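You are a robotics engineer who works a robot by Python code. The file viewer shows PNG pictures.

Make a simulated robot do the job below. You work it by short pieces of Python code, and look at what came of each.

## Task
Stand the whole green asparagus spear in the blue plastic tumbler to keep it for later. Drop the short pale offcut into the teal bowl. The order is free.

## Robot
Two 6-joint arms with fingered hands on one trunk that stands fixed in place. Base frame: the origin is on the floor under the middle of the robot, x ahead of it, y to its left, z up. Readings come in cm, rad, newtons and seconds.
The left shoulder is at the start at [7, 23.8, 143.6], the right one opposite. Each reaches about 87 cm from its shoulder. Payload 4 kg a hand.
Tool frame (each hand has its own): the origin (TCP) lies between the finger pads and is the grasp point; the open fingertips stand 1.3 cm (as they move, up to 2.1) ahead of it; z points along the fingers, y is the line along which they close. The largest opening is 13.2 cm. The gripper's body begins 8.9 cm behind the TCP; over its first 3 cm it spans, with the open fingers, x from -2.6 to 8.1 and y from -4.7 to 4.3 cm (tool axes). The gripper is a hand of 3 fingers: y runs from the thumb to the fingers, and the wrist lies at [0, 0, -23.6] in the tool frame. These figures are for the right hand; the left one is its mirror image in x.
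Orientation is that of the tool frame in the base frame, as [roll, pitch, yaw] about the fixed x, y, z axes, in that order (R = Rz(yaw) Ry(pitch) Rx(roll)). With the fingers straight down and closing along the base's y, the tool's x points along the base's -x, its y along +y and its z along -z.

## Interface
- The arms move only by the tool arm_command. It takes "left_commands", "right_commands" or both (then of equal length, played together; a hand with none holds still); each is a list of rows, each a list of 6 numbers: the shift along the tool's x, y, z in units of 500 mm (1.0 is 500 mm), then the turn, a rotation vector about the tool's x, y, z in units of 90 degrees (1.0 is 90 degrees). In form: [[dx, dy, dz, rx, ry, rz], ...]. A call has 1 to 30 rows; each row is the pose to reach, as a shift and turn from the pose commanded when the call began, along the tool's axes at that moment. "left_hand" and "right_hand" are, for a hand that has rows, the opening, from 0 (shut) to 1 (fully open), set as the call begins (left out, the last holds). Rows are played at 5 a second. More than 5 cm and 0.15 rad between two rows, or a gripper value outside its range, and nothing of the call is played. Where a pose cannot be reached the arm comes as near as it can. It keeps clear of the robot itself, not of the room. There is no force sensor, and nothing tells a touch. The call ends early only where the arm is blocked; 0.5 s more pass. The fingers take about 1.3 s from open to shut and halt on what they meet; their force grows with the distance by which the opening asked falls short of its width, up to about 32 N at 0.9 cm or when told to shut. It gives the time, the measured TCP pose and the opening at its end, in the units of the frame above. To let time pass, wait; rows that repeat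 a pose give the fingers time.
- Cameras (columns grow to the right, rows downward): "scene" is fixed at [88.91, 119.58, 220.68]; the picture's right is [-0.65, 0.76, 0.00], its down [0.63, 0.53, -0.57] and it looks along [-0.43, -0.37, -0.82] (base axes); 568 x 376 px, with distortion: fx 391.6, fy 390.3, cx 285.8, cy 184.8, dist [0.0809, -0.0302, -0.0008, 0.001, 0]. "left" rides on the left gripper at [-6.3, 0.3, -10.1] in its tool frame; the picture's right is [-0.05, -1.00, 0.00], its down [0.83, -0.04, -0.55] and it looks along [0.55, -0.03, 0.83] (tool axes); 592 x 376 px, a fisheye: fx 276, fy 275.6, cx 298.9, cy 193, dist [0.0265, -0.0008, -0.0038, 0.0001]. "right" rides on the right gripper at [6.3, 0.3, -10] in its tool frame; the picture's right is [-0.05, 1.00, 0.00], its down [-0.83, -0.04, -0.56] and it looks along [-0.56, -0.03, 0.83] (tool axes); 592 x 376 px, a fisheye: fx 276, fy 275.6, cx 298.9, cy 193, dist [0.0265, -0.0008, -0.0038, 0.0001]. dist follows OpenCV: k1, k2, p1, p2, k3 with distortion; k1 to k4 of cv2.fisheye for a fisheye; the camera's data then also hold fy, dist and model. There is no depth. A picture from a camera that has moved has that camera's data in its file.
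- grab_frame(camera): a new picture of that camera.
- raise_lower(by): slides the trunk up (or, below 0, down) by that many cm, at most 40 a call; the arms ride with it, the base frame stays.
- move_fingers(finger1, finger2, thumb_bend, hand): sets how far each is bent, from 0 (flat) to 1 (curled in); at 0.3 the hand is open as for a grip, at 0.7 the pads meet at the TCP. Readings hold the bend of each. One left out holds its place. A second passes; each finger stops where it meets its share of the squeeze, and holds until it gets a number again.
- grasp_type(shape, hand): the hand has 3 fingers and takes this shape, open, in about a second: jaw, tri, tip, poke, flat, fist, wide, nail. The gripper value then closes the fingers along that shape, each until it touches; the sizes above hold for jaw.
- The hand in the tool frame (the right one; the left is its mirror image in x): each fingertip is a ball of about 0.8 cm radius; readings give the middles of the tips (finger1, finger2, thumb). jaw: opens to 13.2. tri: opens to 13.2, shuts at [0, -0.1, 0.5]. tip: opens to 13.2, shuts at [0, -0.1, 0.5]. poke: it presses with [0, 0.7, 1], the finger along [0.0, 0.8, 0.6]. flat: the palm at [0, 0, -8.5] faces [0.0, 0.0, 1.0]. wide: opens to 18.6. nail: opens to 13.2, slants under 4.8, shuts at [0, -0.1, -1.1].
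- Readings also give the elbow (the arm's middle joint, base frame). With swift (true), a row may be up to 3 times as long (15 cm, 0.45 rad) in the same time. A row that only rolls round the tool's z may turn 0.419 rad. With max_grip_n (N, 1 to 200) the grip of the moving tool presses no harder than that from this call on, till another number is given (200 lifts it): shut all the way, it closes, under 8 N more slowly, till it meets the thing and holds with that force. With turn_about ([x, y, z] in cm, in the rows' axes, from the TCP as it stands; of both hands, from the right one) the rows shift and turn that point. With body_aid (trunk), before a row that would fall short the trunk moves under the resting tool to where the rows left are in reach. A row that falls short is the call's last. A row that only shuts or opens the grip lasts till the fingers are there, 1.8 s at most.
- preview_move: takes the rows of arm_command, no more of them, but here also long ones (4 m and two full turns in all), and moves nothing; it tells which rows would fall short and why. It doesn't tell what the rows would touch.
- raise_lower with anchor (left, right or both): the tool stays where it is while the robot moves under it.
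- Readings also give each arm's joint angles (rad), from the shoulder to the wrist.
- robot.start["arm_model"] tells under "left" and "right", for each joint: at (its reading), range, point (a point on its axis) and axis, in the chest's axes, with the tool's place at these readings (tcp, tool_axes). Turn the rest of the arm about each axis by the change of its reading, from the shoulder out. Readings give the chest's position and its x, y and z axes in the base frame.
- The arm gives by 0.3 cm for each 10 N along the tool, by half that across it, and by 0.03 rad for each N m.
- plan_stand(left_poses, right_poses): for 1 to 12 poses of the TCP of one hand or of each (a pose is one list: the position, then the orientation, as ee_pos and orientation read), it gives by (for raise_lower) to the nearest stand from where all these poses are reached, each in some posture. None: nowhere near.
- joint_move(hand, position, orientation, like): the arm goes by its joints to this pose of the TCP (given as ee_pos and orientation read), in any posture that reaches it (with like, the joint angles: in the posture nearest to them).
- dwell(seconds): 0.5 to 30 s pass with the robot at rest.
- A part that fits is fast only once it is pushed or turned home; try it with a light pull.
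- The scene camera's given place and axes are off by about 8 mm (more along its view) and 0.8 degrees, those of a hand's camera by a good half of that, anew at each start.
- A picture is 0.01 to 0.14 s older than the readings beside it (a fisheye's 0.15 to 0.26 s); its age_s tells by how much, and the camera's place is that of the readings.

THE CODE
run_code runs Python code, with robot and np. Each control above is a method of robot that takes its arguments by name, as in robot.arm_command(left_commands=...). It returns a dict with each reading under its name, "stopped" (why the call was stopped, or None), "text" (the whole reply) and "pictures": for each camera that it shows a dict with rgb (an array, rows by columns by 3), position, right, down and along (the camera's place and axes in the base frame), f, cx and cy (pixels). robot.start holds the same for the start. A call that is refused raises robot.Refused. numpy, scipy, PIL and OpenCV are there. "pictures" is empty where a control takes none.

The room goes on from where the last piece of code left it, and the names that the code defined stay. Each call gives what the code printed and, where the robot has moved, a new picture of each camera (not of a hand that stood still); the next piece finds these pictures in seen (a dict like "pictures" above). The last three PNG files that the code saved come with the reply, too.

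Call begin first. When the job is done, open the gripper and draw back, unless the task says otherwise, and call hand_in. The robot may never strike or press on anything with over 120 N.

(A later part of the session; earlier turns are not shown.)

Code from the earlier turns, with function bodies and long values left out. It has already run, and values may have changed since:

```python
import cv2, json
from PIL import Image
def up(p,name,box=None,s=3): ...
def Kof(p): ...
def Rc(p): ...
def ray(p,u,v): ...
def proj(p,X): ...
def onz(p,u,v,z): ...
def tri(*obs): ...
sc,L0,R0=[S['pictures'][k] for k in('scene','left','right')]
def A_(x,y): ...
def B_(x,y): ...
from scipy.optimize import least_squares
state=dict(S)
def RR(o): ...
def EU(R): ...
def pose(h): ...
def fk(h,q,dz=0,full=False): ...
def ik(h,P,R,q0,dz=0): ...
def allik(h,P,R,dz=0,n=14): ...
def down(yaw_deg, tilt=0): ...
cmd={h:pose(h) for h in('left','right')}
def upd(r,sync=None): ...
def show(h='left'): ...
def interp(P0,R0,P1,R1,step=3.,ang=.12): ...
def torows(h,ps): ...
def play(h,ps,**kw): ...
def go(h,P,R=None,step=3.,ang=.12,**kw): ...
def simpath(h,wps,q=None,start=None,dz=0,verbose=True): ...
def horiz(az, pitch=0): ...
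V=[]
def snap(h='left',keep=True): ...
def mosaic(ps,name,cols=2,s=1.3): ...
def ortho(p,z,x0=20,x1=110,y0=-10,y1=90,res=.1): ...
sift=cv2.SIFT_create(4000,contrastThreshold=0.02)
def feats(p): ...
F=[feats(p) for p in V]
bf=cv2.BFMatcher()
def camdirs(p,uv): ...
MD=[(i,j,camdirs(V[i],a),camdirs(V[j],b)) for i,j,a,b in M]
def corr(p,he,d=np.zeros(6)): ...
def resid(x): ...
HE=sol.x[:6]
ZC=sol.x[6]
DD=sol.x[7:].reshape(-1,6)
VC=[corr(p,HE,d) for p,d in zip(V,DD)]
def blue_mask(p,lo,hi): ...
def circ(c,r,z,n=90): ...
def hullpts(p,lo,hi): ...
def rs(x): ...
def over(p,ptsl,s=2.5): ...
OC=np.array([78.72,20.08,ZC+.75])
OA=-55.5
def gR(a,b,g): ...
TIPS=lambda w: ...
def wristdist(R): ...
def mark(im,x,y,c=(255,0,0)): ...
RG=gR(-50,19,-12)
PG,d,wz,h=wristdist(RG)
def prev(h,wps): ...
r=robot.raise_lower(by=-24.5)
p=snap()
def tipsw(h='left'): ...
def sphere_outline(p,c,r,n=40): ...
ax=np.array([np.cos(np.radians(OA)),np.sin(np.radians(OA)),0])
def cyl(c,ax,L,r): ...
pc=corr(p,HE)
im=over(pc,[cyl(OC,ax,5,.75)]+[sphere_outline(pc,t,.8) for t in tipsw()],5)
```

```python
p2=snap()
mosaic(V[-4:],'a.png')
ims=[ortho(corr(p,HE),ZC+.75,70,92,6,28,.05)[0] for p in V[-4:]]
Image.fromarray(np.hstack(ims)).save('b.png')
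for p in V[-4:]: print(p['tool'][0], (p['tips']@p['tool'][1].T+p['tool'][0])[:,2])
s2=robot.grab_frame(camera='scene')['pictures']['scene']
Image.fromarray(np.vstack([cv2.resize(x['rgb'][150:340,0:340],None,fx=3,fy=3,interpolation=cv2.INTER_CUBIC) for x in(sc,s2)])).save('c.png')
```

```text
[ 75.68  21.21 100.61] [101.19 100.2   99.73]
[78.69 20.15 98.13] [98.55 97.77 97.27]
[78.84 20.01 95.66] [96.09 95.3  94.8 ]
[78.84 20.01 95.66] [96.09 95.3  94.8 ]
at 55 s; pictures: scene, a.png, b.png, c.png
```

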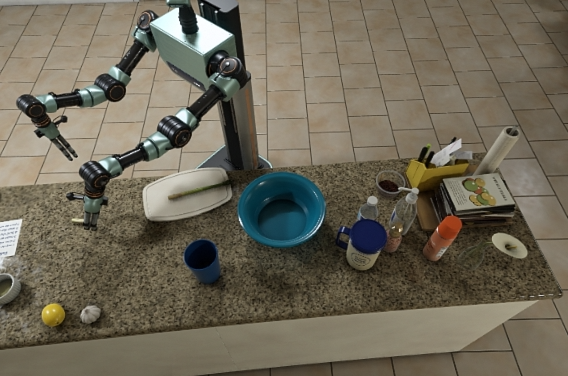

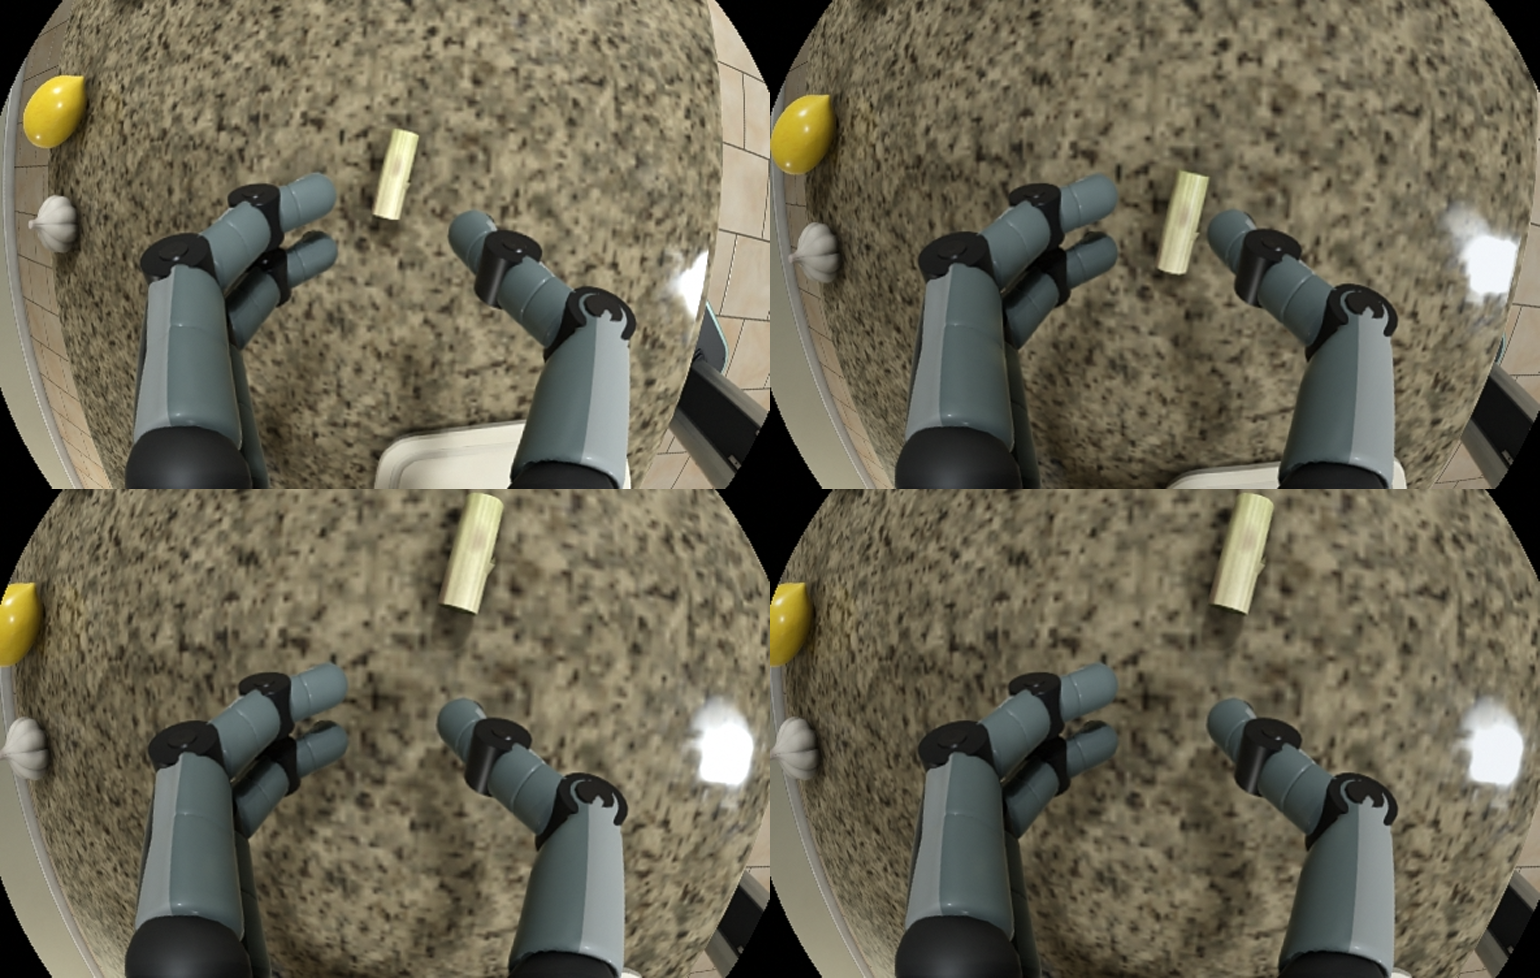

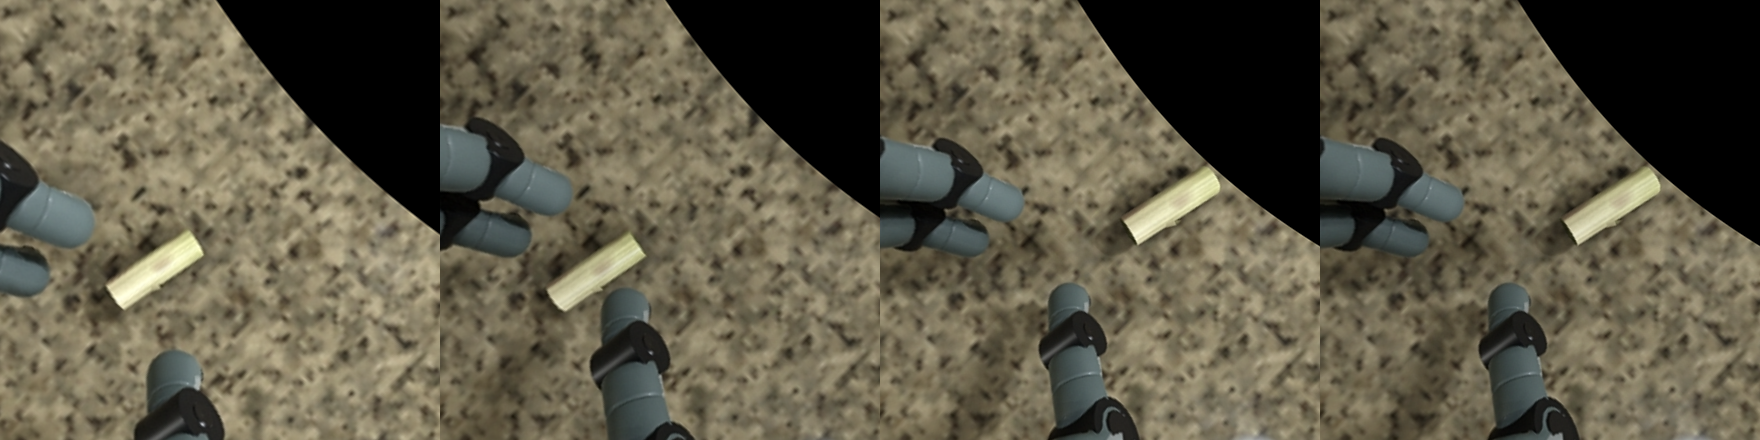

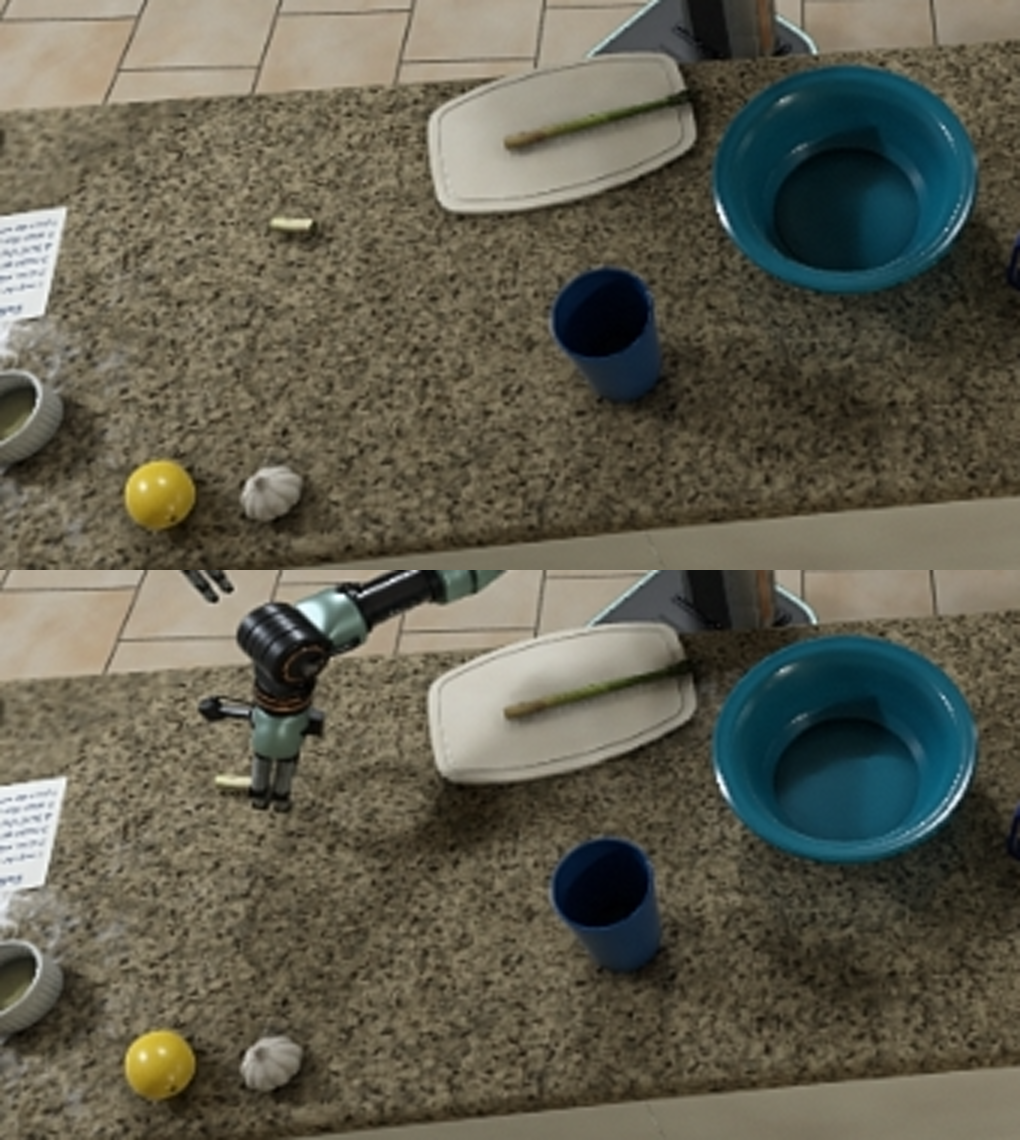

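```python
def find_offcut(p,guess,z=None,half=5):
    z=ZC+.75 if z is None else z
    im,_=ortho(p,z,guess[0]-half,guess[0]+half,guess[1]-half,guess[1]+half,.03)
    g=cv2.GaussianBlur(im[...,1],(0,0),2); 
    thr=(np.percentile(g,50)+np.percentile(g,97))/2+8
    m=cv2.morphologyEx((g>thr).astype(np.uint8),cv2.MORPH_OPEN,np.ones((13,13)))
    c=max(cv2.findContours(m,cv2.RETR_EXTERNAL,cv2.CHAIN_APPROX_NONE)[0],key=cv2.contourArea)
    (u,v),(w,h),an=cv2.minAreaRect(c); box=cv2.boxPoints(((u,v),(w,h),an))
    e=box[1]-box[0] if np.linalg.norm(box[1]-box[0])>np.linalg.norm(box[2]-box[1]) else box[2]-box[1]
    az=(np.degrees(np.arctan2(-e[0],-e[1]))+90)%180-90
    cv2.polylines(im,[box.astype(int)],True,(255,0,0),1)
    return np.array([guess[0]+half-v*.03,guess[1]+half-u*.03,z]),az,max(w,h)*.03,min(w,h)*.03,im
ims=[]
for p,gs in zip(V[-4:-1],[(78.7,20),(78.7,20),(81.7,13.4)]):
    o=find_offcut(corr(p,HE),gs); print(o[:4]); ims.append(o[4])
Image.fromarray(np.hstack(ims)).save('a.png')
go('left',PG+[0,0,6.5],gR(-45,26,-12),step=1.,ang=.03); show()
OC=o[0].copy()
def grasp_for(R,along=0.):
    t=TIPS(1.5)@R.T; mid=(t[1]+t[2])/2
    P=OC+along*ax-mid; P[2]=ZC+.8-t[:,2].min()
    W=P-23.6*R[:,2]; u=t[1]-t[2]
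    return P,np.hypot(W[0]-7,W[1]-23.75),W[2],t[:,2]-t[:,2].min(),np.degrees(np.arctan2(u[1],u[0]))-(OA+90)
for a in(-65,-60,-55,-50,-45):
  for b in (26,28,30,32,34,36,38):
    for g in (-22,-20,-18,-16,-14):
        P,d,wz,h,sk=grasp_for(gR(a,b,g))
        if 62.6<d<63.2 and h[1]<.25 and h[2]<.1: print(a,b,g,'d %.2f wz %.1f skew %.0f'%(d,wz,sk),h)
```

```text
(array([78.52, 20.24, 92.69]), np.float32(-55.885525), 4.986741943359375, 1.4085302352905273)
(array([78.35, 20.21, 92.69]), np.float32(-55.30484), 5.064070587158203, 1.4154352569580078)
(array([81.76, 13.32, 92.69]), np.float32(-56.976128), 5.069649810791016, 1.3545057678222656)
t 57.0 pos [78.67, 20.08, 99.55] ori [2.929, 0.452, 2.35] w 3.09 q [1.176, 0.002, 0.0, 0.838, 0.157, -1.536, 0.86] elbow [37.42, 23.75, 109.65] chest z 119.33
-65 34 -18 d 62.90 wz 112.1 skew 17 [1.4  0.06 0.  ]
-60 30 -18 d 63.06 wz 112.9 skew 22 [1.36 0.16 0.  ]
-60 32 -18 d 62.67 wz 112.5 skew 22 [1.38 0.11 0.  ]
-60 34 -16 d 62.90 wz 112.3 skew 21 [1.34 0.   0.03]
-55 28 -18 d 63.16 wz 113.3 skew 26 [1.34 0.21 0.  ]
-55 30 -18 d 62.70 wz 112.9 skew 27 [1.36 0.16 0.  ]
-55 32 -16 d 62.79 wz 112.7 skew 26 [1.29 0.02 0.  ]
-50 28 -18 d 62.96 wz 113.3 skew 31 [1.34 0.21 0.  ]
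-50 30 -16 d 62.91 wz 113.1 skew 31 [1.27 0.07 0.  ]
-50 32 -14 d 62.91 wz 112.9 skew 29 [1.27 0.   0.07]
-45 28 -18 d 62.88 wz 113.3 skew 36 [1.34 0.21 0.  ]
-45 30 -16 d 62.71 wz 113.1 skew 36 [1.27 0.07 0.  ]
-45 30 -14 d 63.13 wz 113.3 skew 35 [1.2  0.   0.02]
at 57 s; pictures: scene, left, a.png
```

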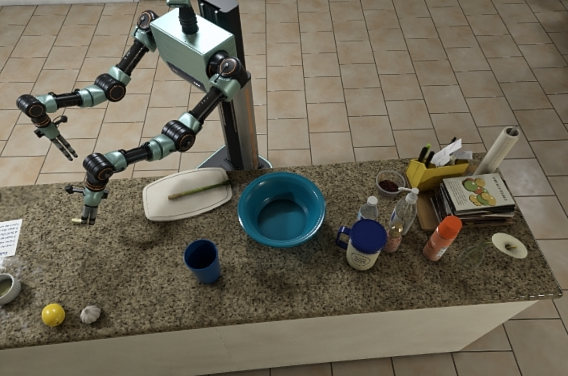

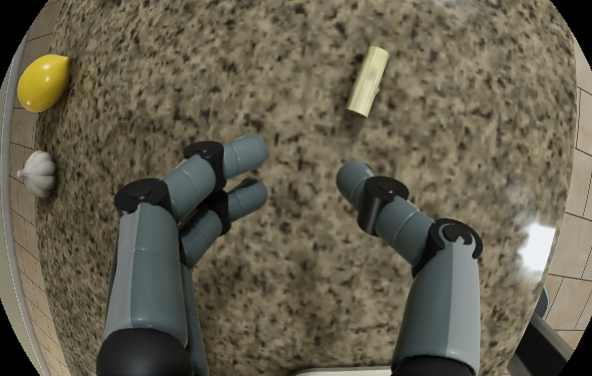

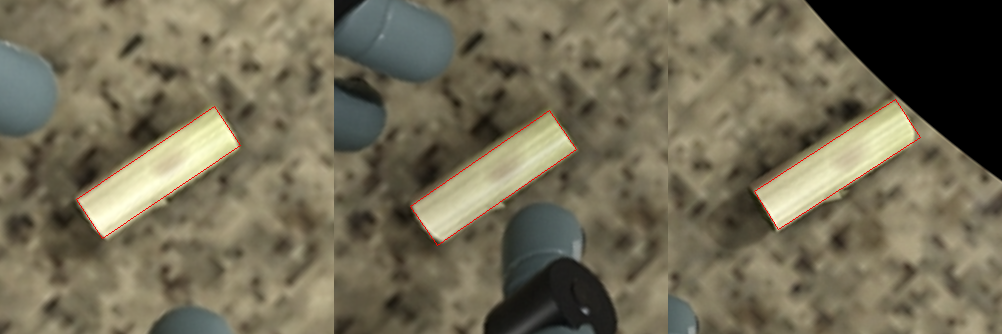

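```python
p=snap(); o=find_offcut(corr(p,HE),OC); print(o[:4])
OC=o[0].copy(); OA=-56.; ax=np.array([np.cos(np.radians(OA)),np.sin(np.radians(OA)),0])
RG=gR(-63,36,-17); PG,d,wz,h,sk=grasp_for(RG,0.1); print(PG,d,wz,h,sk)
t=prev('left',[(PG+[0,0,5],RG),(PG+[0,0,-.4],RG)]); print(t)
if 'every row' in t:
    go('left',PG+[0,0,5],RG,step=1.,ang=.04); p=snap(); print(find_offcut(corr(p,HE),OC)[:4])
    go('left',PG+[0,0,3],RG,step=1.); p=snap(); show(); print(tipsw()); o=find_offcut(corr(p,HE),OC); print(o[:4])
    pc=corr(p,HE)
    im=over(pc,[cyl(OC,ax,5,.75)]+[sphere_outline(pc,t,.8) for t in tipsw()],5)
    Image.fromarray(im[450:1400,900:2100]).save('a.png')
```

```text
(array([81.86, 13.47, 92.69]), np.float32(-57.52881), 5.0136502075195315, 1.359828872680664)
[81.93 13.13 93.47] 62.784691253496554 111.72446344356185 [1.41 0.   0.04] 18.579376979515096
every row is in reach
left fingertips at the last pose, as now bent (base frame): [[84.6, 13.5, 93.7], [83.8, 15.2, 92.3], [80.4, 11.5, 91.9]]
(array([81.91, 13.59, 92.69]), np.float32(-57.094753), 5.028531188964844, 1.4282571029663085)
t 61.1 pos [82.03, 13.22, 96.26] ori [2.839, 0.631, 2.032] w 3.09 q [1.204, -0.031, 0.0, 0.592, 0.379, -1.218, 0.56] elbow [37.72, 23.1, 110.46] chest z 119.33
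[[84.59 13.59 97.17]
 [83.62 15.31 95.73]
 [80.29 11.63 95.35]]
(array([81.95, 13.67, 92.69]), np.float32(-58.57044), 5.089826202392578, 1.426402816772461)
at 62 s; pictures: scene, left, a.png
```

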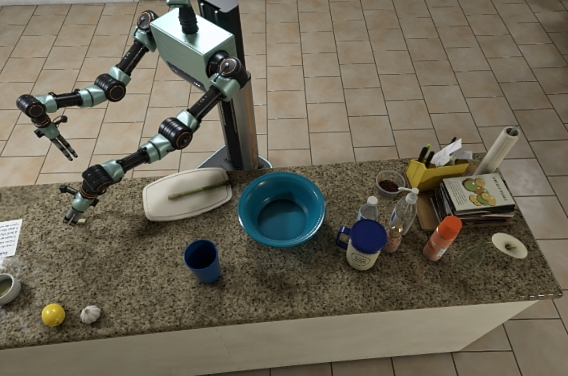

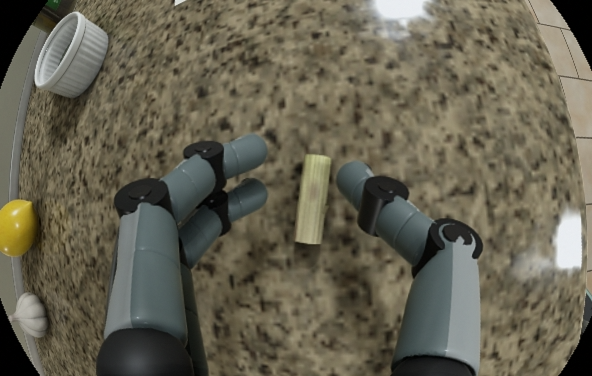

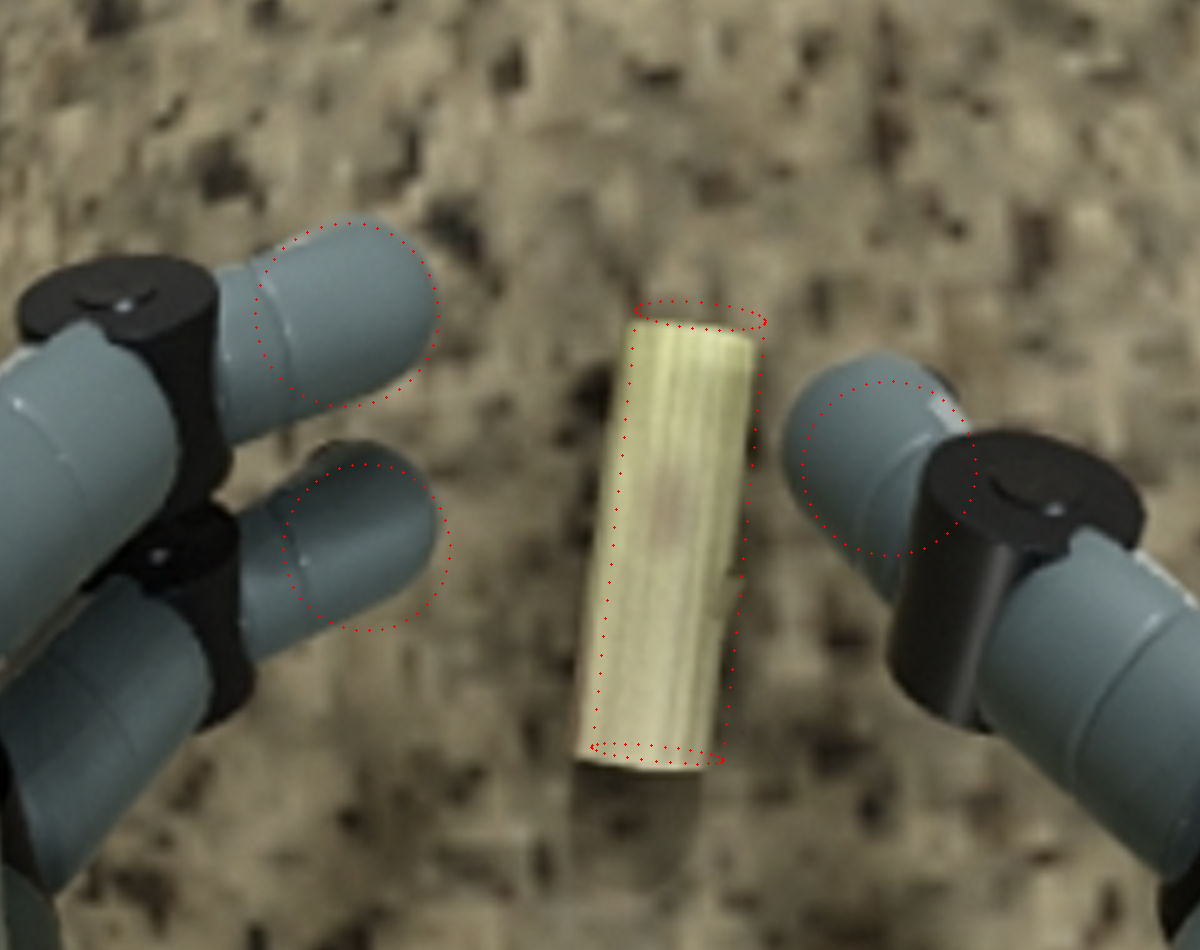

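```python
PG2=PG+[-.03,.08,0]
go('left',PG2+[0,0,1.2],RG,step=.6,left_hand=0.2); p=snap(); print(1.2,pose('left')[0],tipsw()[:,2],state['left_width']); print(find_offcut(corr(p,HE),OC,half=3.5)[:4])
for dzz in (.7,.4,.2,0.0):
    go('left',PG2+[0,0,dzz],RG,step=.3); p=snap(keep=False); print(dzz,pose('left')[0],pose('left')[0][2]-cmd['left'][0][2],tipsw()[:,2],state['left_bend'],state['left_joint angles'])
up(p,'a.png',(170,90,430,290),5)
```

```text
1.2 [82.09 13.26 94.36] [95.16 93.77 93.5 ] 2.66
(array([81.97, 13.71, 92.69]), np.float32(-60.30334), 5.056825561523437, 1.3654935836791993)
0.7 [82.06 13.08 94.08] -0.08592697829574547 [94.89 93.49 93.22] [0.62, 0.62, 0.62] [1.183, -0.03, 0.0, 0.56, 0.387, -1.169, 0.539]
0.4 [81.97 13.23 93.91] 0.04407302170424998 [94.72 93.31 93.09] [0.62, 0.62, 0.63] [1.187, -0.03, 0.0, 0.552, 0.393, -1.166, 0.536]
0.2 [82.07 13.03 93.87] 0.20407302170426078 [94.68 93.27 93.09] [0.62, 0.62, 0.61] [1.192, -0.028, 0.0, 0.538, 0.398, -1.157, 0.531]
0.0 [82.06 13.07 93.92] 0.4540730217042608 [94.73 93.32 93.06] [0.62, 0.62, 0.62] [1.194, -0.028, 0.0, 0.532, 0.4, -1.154, 0.529]
at 68 s; pictures: scene, left, a.png
```

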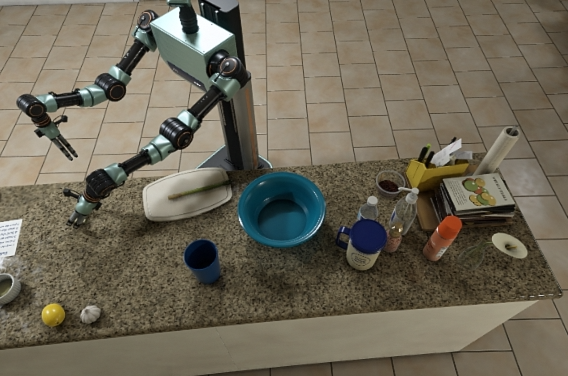

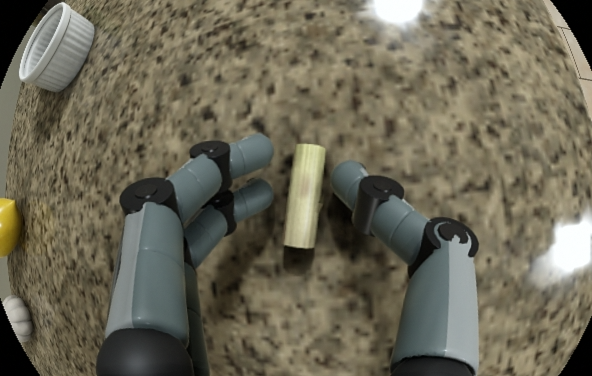

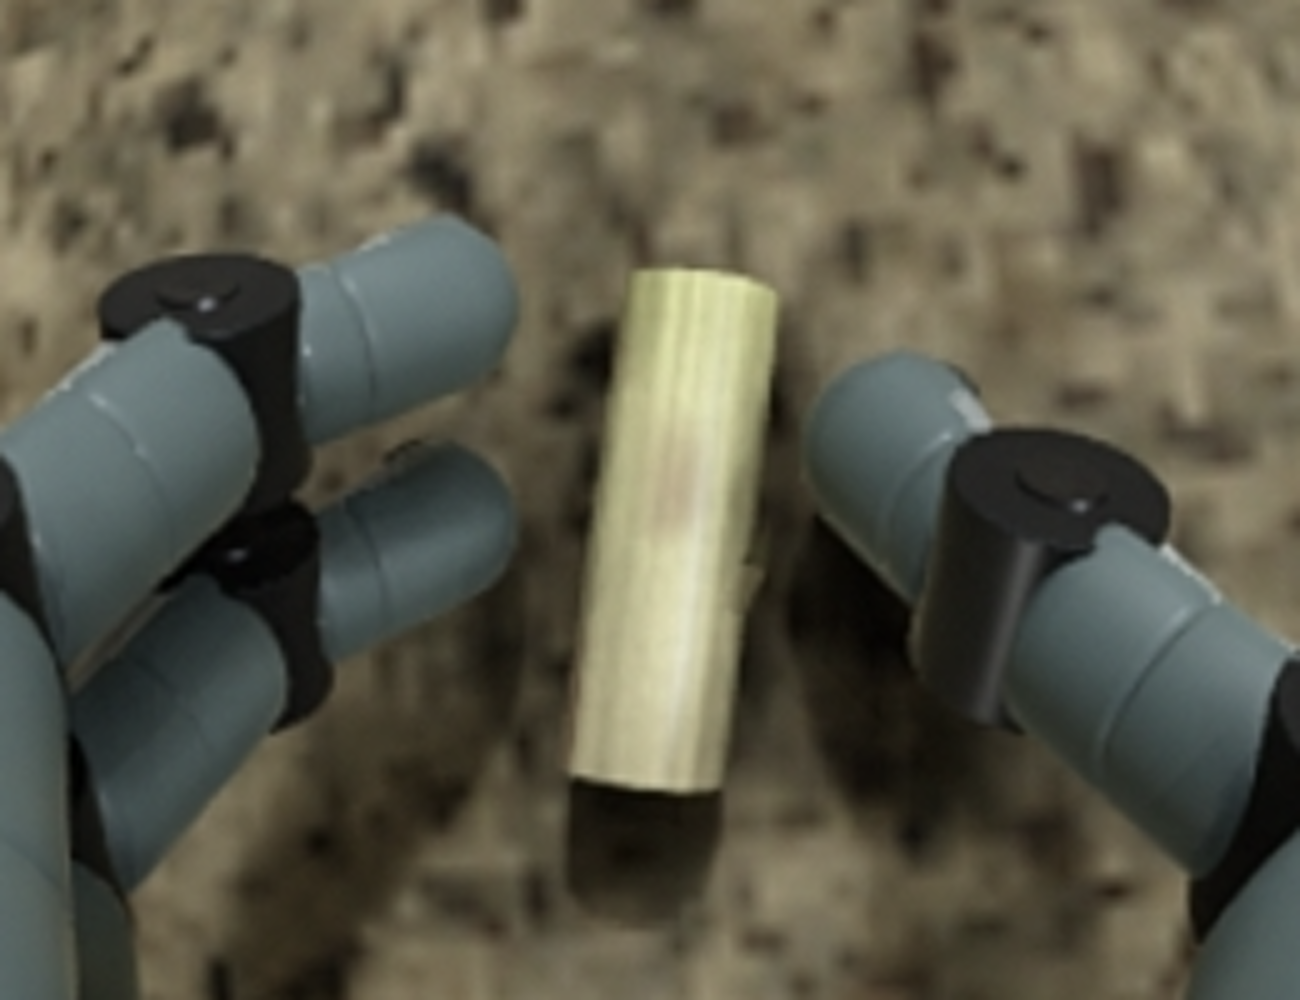

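```python
go('left',PG2+[0,0,.75],RG,step=.4); p=snap(); print(pose('left')[0],tipsw())
def bundle():
    global F,MD,HE,ZC,DD,VC
    while len(F)<len(V): F.append(feats2(V[len(F)]))
    MD=[]
    for i in range(len(V)):
        for j in range(i+1,len(V)):
            ms=[a for a,b in bf.knnMatch(F[i][2],F[j][2],k=2) if a.distance<.7*b.distance]
            ms=[a for a in ms if np.linalg.norm(F[i][0][a.queryIdx]-F[j][0][a.trainIdx])<2]
            if len(ms)>15:
                ms=ms[::max(1,len(ms)//25)]
                MD.append((i,j,camdirs(V[i],[F[i][1][a.queryIdx] for a in ms]),camdirs(V[j],[F[j][1][a.trainIdx] for a in ms])))
    x0=np.r_[HE,ZC,np.zeros(6*len(V))]
    s=least_squares(resid,x0,loss='soft_l1',f_scale=2.,x_scale='jac',max_nfev=15)
    HE=s.x[:6];ZC=s.x[6];DD=s.x[7:].reshape(-1,6);VC=[corr(p,HE,d) for p,d in zip(V,DD)]
    print(HE[:3],np.degrees(HE[3:]),ZC,np.median(np.abs(s.fun))*.08)
def feats2(p):
    im,uv=ortho(p,92.); g=cv2.cvtColor(im,cv2.COLOR_RGB2GRAY)
    m=((uv[...,0]>30)&(uv[...,0]<562)&(uv[...,1]>6)&(uv[...,1]<370)).astype(np.uint8)*255
    kp,de=sift.detectAndCompute(g,m)
    xy=np.array([[110-k.pt[1]*.1,90-k.pt[0]*.1,92.] for k in kp])
    return xy,proj(p,xy),de
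import time;t0=time.time();bundle();print(time.time()-t0);print(DD[8:,:3])
for k in range(len(V)-5,len(V)): print(find_offcut(VC[k],OC,z=ZC+.72,half=3.5)[:4])
```

```text
[81.97 13.1  94.08] [[84.29 13.27 94.88]
 [83.38 15.   93.48]
 [80.38 11.54 93.22]]
[ 0.11  0.2  -0.35] [-0.13 -0.68 -0.45] 92.18564681968758 0.01155769089928782
82.67690682411194
[[ 0.05  0.01 -0.05]
 [ 0.04  0.13 -0.06]
 [ 0.04  0.06  0.01]
 [ 0.05  0.07  0.01]
 [-0.   -0.09  0.02]
 [-0.07 -0.01 -0.01]
 [-0.06 -0.07 -0.  ]
 [-0.05 -0.1   0.06]
 [ 0.04  0.07  0.  ]]
(array([81.84, 13.38, 92.91]), np.float32(-57.380756), 4.989952697753906, 1.3371900558471679)
(array([81.79, 13.59, 92.91]), np.float32(-57.482487), 4.995488891601562, 1.394486846923828)
(array([81.86, 13.63, 92.91]), np.float32(-58.90268), 5.0529345703125, 1.4100263214111328)
(array([81.9 , 13.64, 92.91]), np.float32(-60.30335), 5.064154815673828, 1.3579606246948241)
(array([81.87, 13.61, 92.91]), np.float32(-59.420773), 5.06694351196289, 1.3465672302246092)
at 69 s; pictures: scene
```

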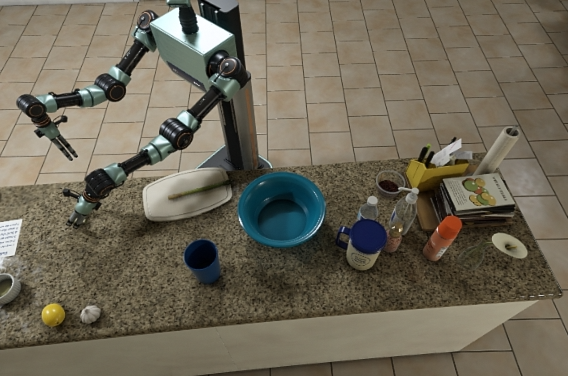

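```python
PG3=PG2+[0,.1,0]
play('left',[(PG3+[0,0,.6],RG),(PG3+[0,0,.5],RG),(PG3+[0,0,.45],RG)],left_hand=0.15,max_grip_n=4); p=snap(keep=False); print(pose('left')[0],tipsw(),state['left_width'])
up(p,'a.png',(190,100,420,280),4)
play('left',[(PG3+[0,0,.45],RG)]*6,left_hand=0.,max_grip_n=4); p=snap(keep=False); print(pose('left')[0],tipsw(),state['left_width'],state['left_fingertips'])
up(p,'b.png',(190,100,420,280),4)
```

```text
[82.17 13.28 93.69] [[84.14 13.23 94.58]
 [83.26 14.97 93.05]
 [80.98 12.25 93.17]] 2.3
[82.06 13.29 93.77] [[83.77 13.11 94.5 ]
 [83.07 14.86 93.04]
 [81.08 12.31 93.19]] 1.71 [[-1.18, 1.4, 0.39], [1.2, 1.52, 0.5], [-0.01, -1.47, 0.3]]
at 73 s; pictures: scene, left, a.png, b.png
```

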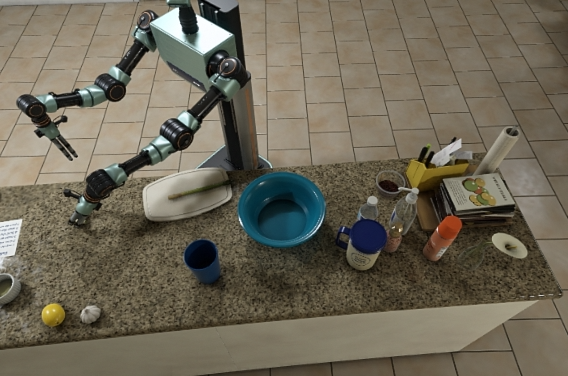

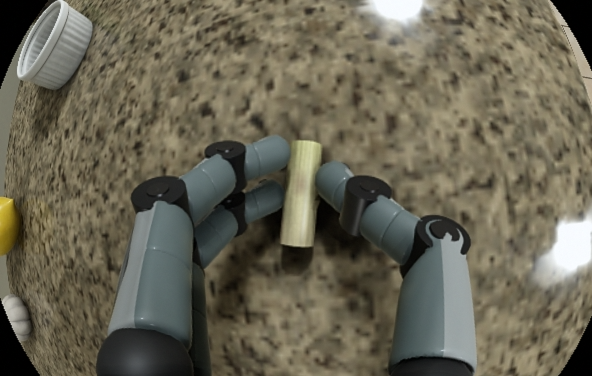

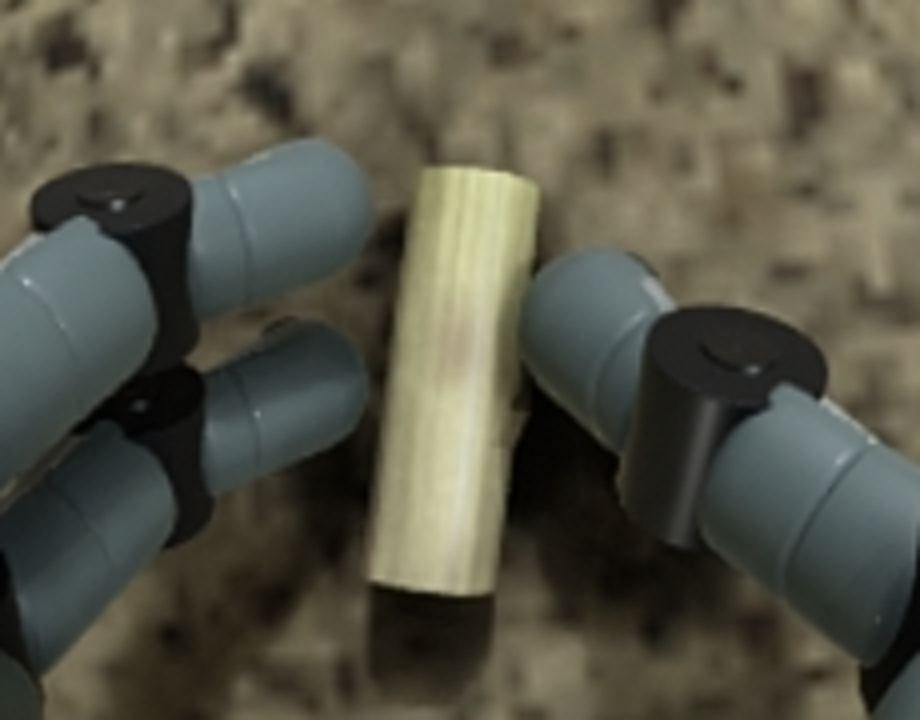

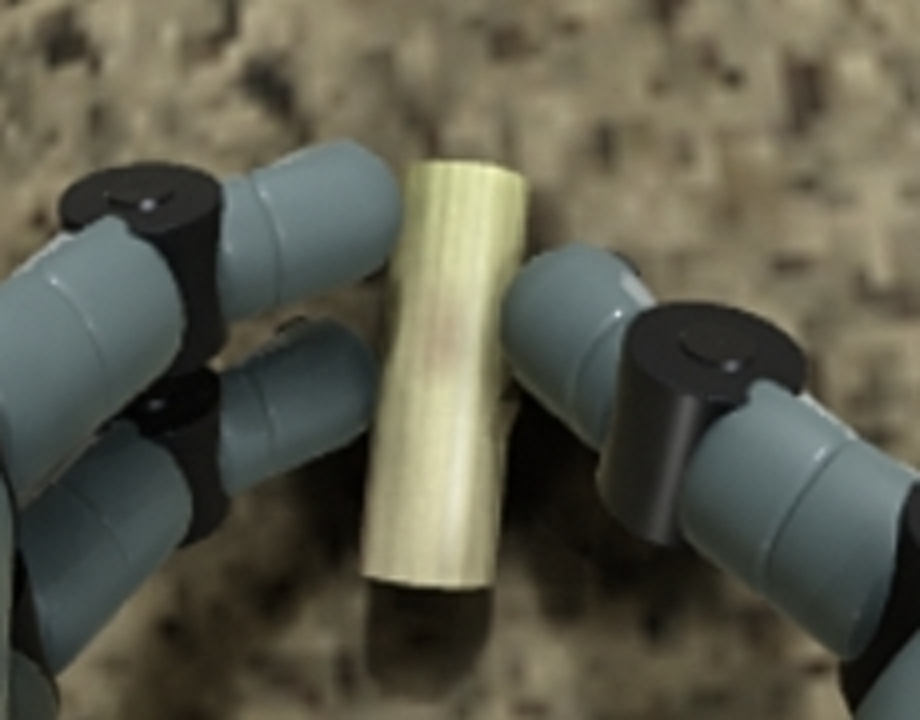

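```python
upd(robot.dwell(seconds=1.)); print(state['left_width'],state['left_fingertips'])
go('left',PG3+[0,0,2.6],RG,step=.4); p=snap(keep=False); print(pose('left')[0],state['left_width'],state['left_fingertips'])
up(p,'a.png',(190,100,420,280),4)
```

```text
1.68 [[-1.19, 1.32, 0.41], [1.23, 1.5, 0.43], [-0.03, -1.39, 0.35]]
[82.05 13.32 95.78] 1.48 [[-1.19, 1.32, 0.41], [1.22, 1.53, 0.49], [-0.03, -1.39, 0.35]]
at 76 s; pictures: scene, left, a.png
```

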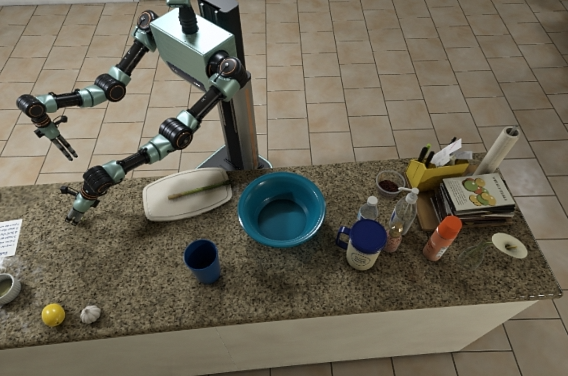

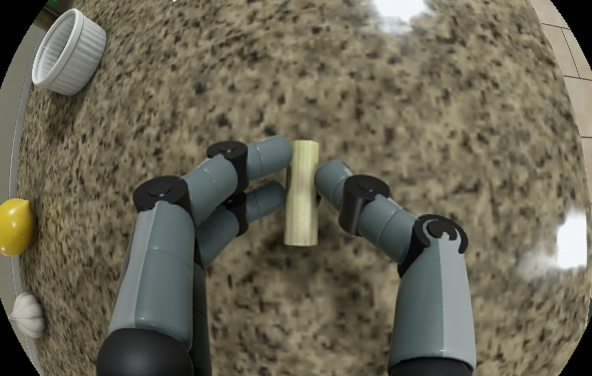

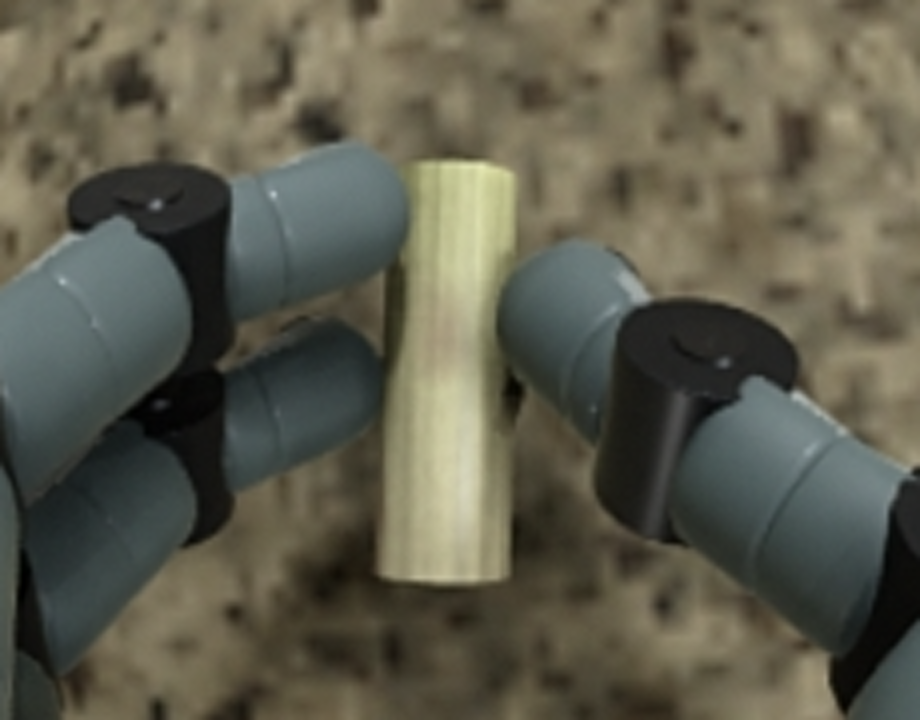

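```python
go('left',[78,22,98.5],gR(-50,34,-10),step=1.5,ang=.05); p=snap(keep=False); print(state['left_width']); up(p,'a.png',(190,100,420,280),4)
def trunk(by):
    r=robot.raise_lower(by=by); upd(r)
    for h in cmd: cmd[h]=(cmd[h][0]+[0,0,by],cmd[h][1])
trunk(18); show()
W=[([54,47,116],gR(-10,20,0)),([36,69,114],gR(20,12,0)),([35.5,70,96.5],gR(20,12,0))]
simpath('left',W); print(prev('left',W))
```

```text
1.49
t 81.9 pos [78.25, 22.04, 116.1] ori [2.956, 0.591, 2.258] w 1.46 q [1.086, 0.105, 0.0, 0.934, 0.403, -1.503, 0.742] elbow [36.42, 27.29, 124.57] chest z 136.99
[ 54.  47. 116.] q [ 0.5   0.96  0.    1.72  1.04 -1.8   1.54] maxdq 0.13 err 0.00 elbow [ 18.71  49.77 122.24] wrist [ 46.04  48.41 138.22]
[ 36.  69. 114.] q [ 0.02  1.57  0.    1.16  1.59 -1.5   1.51] maxdq 0.31 err 5.92 elbow [ 10.21  55.64 137.13] wrist [ 37.94  70.96 137.62]
[35.5 70.  96.5] q [-0.62  1.57  0.    1.21  1.85 -0.82  1.47] maxdq 0.12 err 5.84 elbow [  9.67  55.64 135.34] wrist [ 32.87  69.55 118.85]
left hand would fall short: row 2, 3 (row 2: the arm can't take that pose from this posture; short by 19.9 cm and 0.384 rad; the last pose is in reach with the trunk moved by 5.0 cm; with body_aid the robot looks for a place from which the rows are in reach)
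left fingertips at the last pose, as now bent (base frame): [[36.8, 72.0, 96.1], [34.5, 71.4, 95.4], [36.5, 69.0, 95.9]]
at 82 s; pictures: scene, right, left, a.png
```

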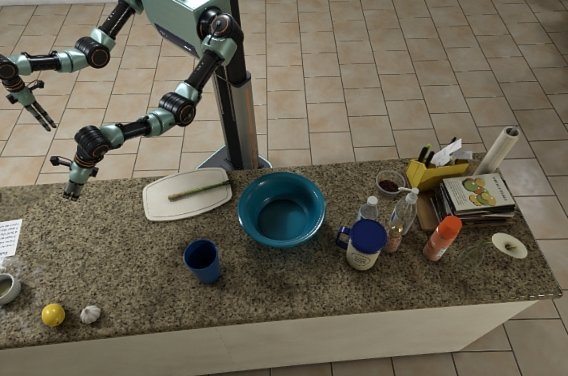

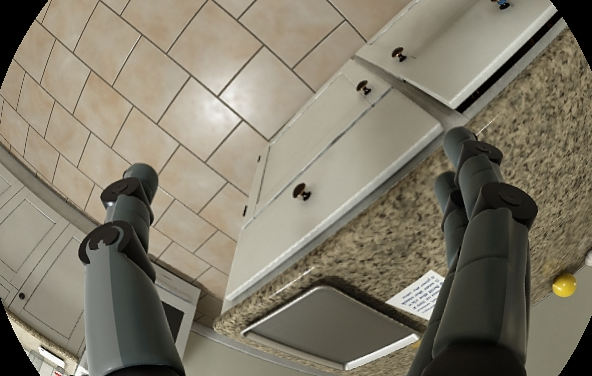

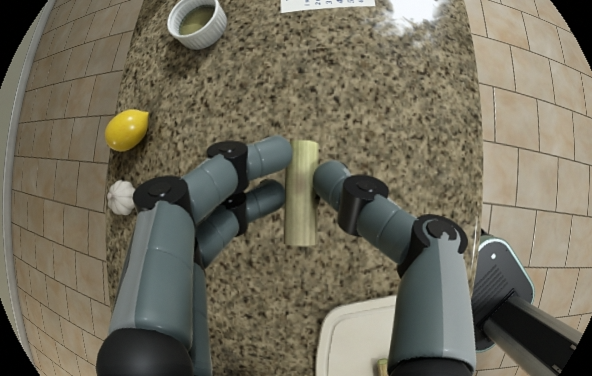

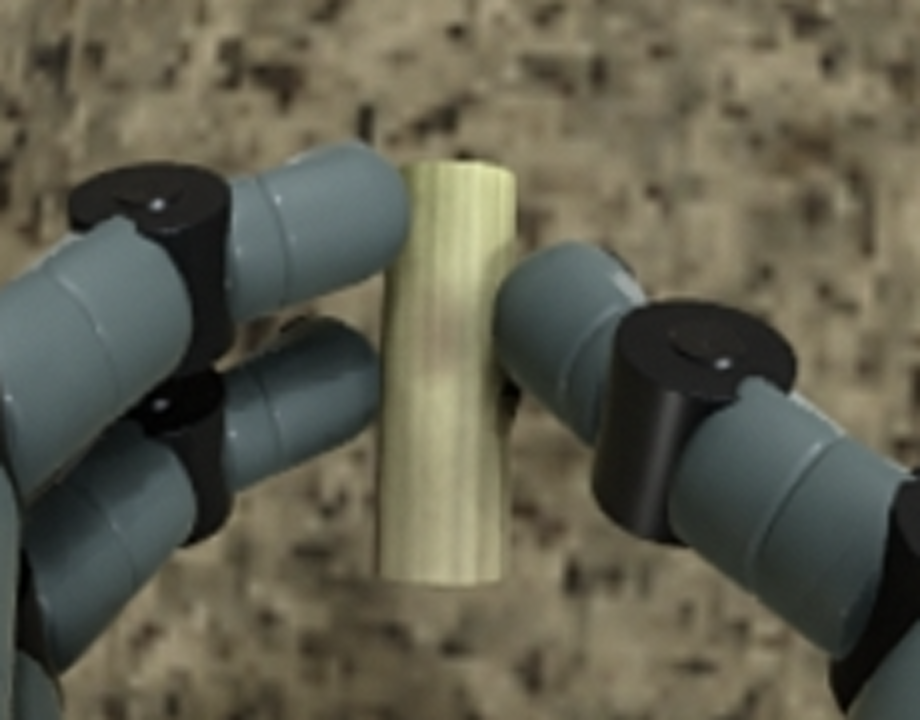

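```python
trunk(6); show()
for W in ([([56,46,116],gR(10,30,0)),([37,68,112],gR(55,32,0)),([35.5,70,96.5],gR(55,28,0))],):
    simpath('left',W); print(prev('left',W))
```

```text
t 83.2 pos [78.46, 22.08, 122.1] ori [2.956, 0.591, 2.258] w 1.46 q [1.087, 0.106, 0.0, 0.937, 0.405, -1.508, 0.744] elbow [36.37, 27.09, 130.44] chest z 142.8
[ 56.  46. 116.] q [ 0.27  0.9   0.    1.86  0.78 -1.53  1.95] maxdq 0.15 err 0.00 elbow [ 15.46  48.81 124.45] wrist [ 44.36  43.95 136.47]
[ 37.  68. 112.] q [-0.38  1.57  0.    1.62  0.99 -1.11  2.86] maxdq 0.32 err 8.05 elbow [ 10.01  55.76 141.78] wrist [ 39.42  57.13 130.05]
[35.5 70.  96.5] q [-0.79  1.52  0.    1.5   0.87 -0.57  3.  ] maxdq 0.11 err 7.27 elbow [  8.06  55.72 139.5 ] wrist [ 29.73  61.04 117.  ]
left hand would fall short: row 2, 3 (row 2: the arm can't take that pose from this posture; short by 20.8 cm and 0.559 rad; another posture of the arm reaches the last pose; with body_aid the robot looks for a place from which the rows are in reach)
left fingertips at the last pose, as now bent (base frame): [[35.7, 72.1, 96.4], [34.3, 70.5, 95.2], [37.3, 69.6, 95.9]]
at 83 s; pictures: scene, right, left
```

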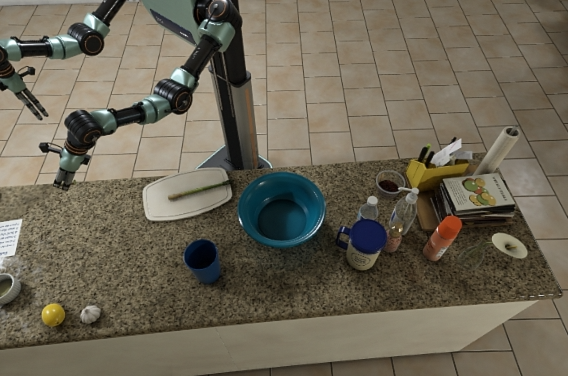

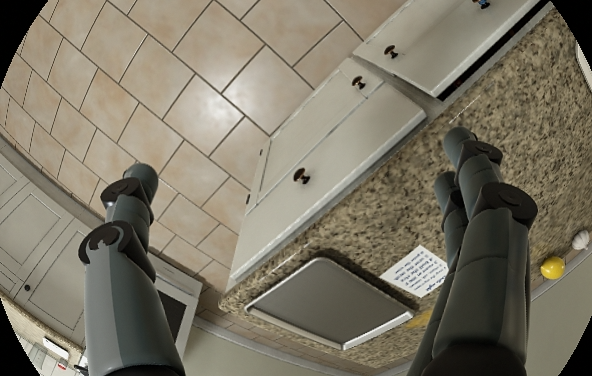

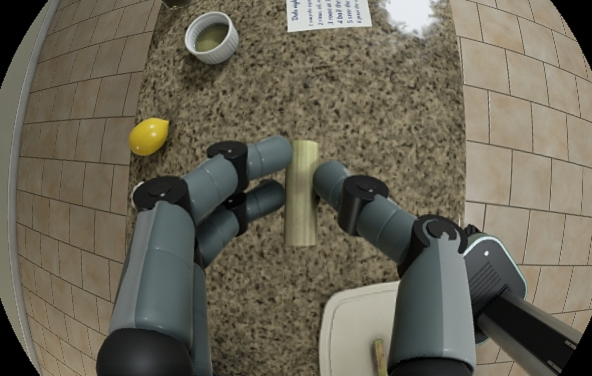

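```python
W=[([58,44,114],gR(-20,15,-20)),([44,64,111],gR(-10,-3,-32)),([39,68,103],gR(-10,-3,-28)),([36.5,69.5,96.5],gR(-10,-3,-22))]
simpath('left',W); t=prev('left',W); print(t)
if 'every row' in t:
    for P,R in W[:2]: go('left',P,R,step=2.5,ang=.08)
    p=snap(keep=False); show()
```

```text
[ 58.  44. 114.] q [ 0.47  0.51  0.    1.74  0.28 -1.84  1.24] maxdq 0.13 err 0.00 elbow [ 22.57  39.5  119.36] wrist [ 49.83  38.38 135.46]
[ 44.  64. 111.] q [ 0.07  1.09  0.    1.69  0.54 -1.69  1.42] maxdq 0.07 err 0.00 elbow [ 11.3   52.17 128.36] wrist [ 42.86  51.49 131.02]
[ 39.  68. 103.] q [-0.24  1.25  0.    1.57  0.74 -1.33  1.51] maxdq 0.09 err 0.00 elbow [  7.72  54.09 132.21] wrist [ 38.15  56.89 123.85]
[36.5 69.5 96.5] q [-0.21  1.12  0.    1.38  0.76 -1.22  1.34] maxdq 0.07 err 0.00 elbow [  7.19  52.59 128.62] wrist [ 36.09  60.59 118.39]
every row is in reach
left fingertips at the last pose, as now bent (base frame): [[38.5, 70.9, 96.3], [36.1, 71.6, 96.4], [36.8, 68.7, 95.4]]
t 89.4 pos [44.42, 64.41, 110.72] ori [2.585, -0.052, 2.967] w 1.43 q [0.087, 1.08, 0.0, 1.677, 0.525, -1.686, 1.401] elbow [11.2, 52.43, 128.07] chest z 142.65
at 90 s; pictures: scene, left
```

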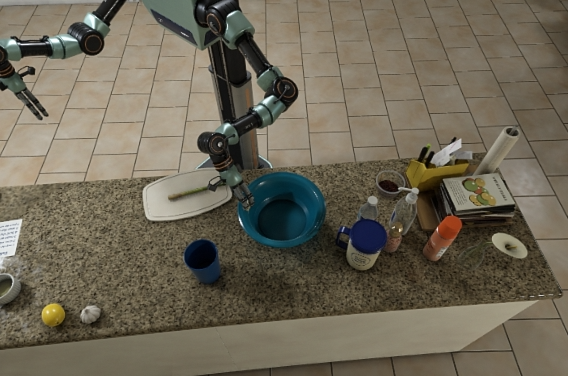

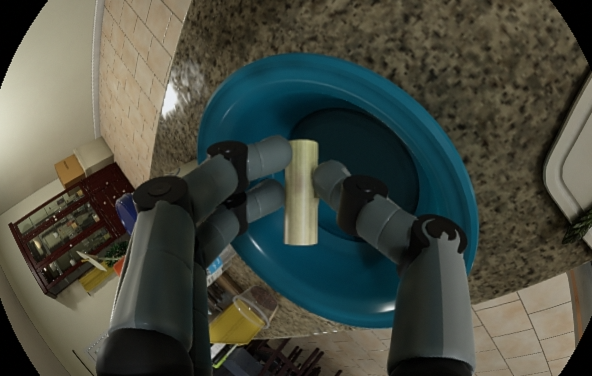

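```python
pB=corr(p,HE)
bo=[(pB,[(198,140),(215,92),(255,62),(308,53),(370,72),(420,110),(458,165),(478,225),(385,327),(335,322),(270,290)]),
    (corr(L0,HE),[(43,75),(58,25),(165,35),(182,90),(170,140),(105,169),(62,138)]),
    (VC[6],[(36,212),(58,135),(128,103),(185,135),(211,205),(190,280),(60,295)])]
def rb(x):
    out=[]
    for pp,pts in bo:
        uv=proj(pp,circ(x[:2],x[2],x[3],720)); out+=[np.min(np.linalg.norm(uv-np.array(q),axis=1)) for q in pts]
    return np.array(out)
s=least_squares(rb,[35,70,15,103],loss='soft_l1',diff_step=1e-3);BW=s.x;print(BW,s.fun)
Image.fromarray(over(pB,[circ(BW,BW[2],BW[3]),circ(BW,8.5,ZC+.4)],2.5)).save('a.png')
body=np.array([[x,y,z] for x in(-8.1,2.8) for y in(-4.7,4.5) for z in(-8.9,-12)]+[[x,y,-4] for x in(-2.8,2.8) for y in(-7,7)])
for P,R in W[1:]:
    X=body@R.T+P; print(P,[(round(np.hypot(*(x[:2]-BW[:2])),1),round(x[2],1)) for x in X if x[2]<BW[3]+3])
```

```text
[ 34.18  70.51  15.32 102.49] [0.05 0.34 0.66 1.91 0.66 1.95 4.15 0.31 0.86 1.26 4.04 1.45 0.18 2.85
 2.93 0.54 0.68 0.82 0.37 7.86 2.28 2.41 1.99 0.92 0.57]
[44, 64, 111] []
[39, 68, 103] [(np.float64(12.6), np.float64(103.1)), (np.float64(10.0), np.float64(103.4))]
[36.5, 69.5, 96.5] [(np.float64(13.7), np.float64(102.6)), (np.float64(14.5), np.float64(105.4)), (np.float64(8.3), np.float64(103.1)), (np.float64(10.1), np.float64(97.4)), (np.float64(7.1), np.float64(102.7)), (np.float64(8.6), np.float64(97.7)), (np.float64(4.4), np.float64(103.0))]
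at 90 s; pictures: a.png
```

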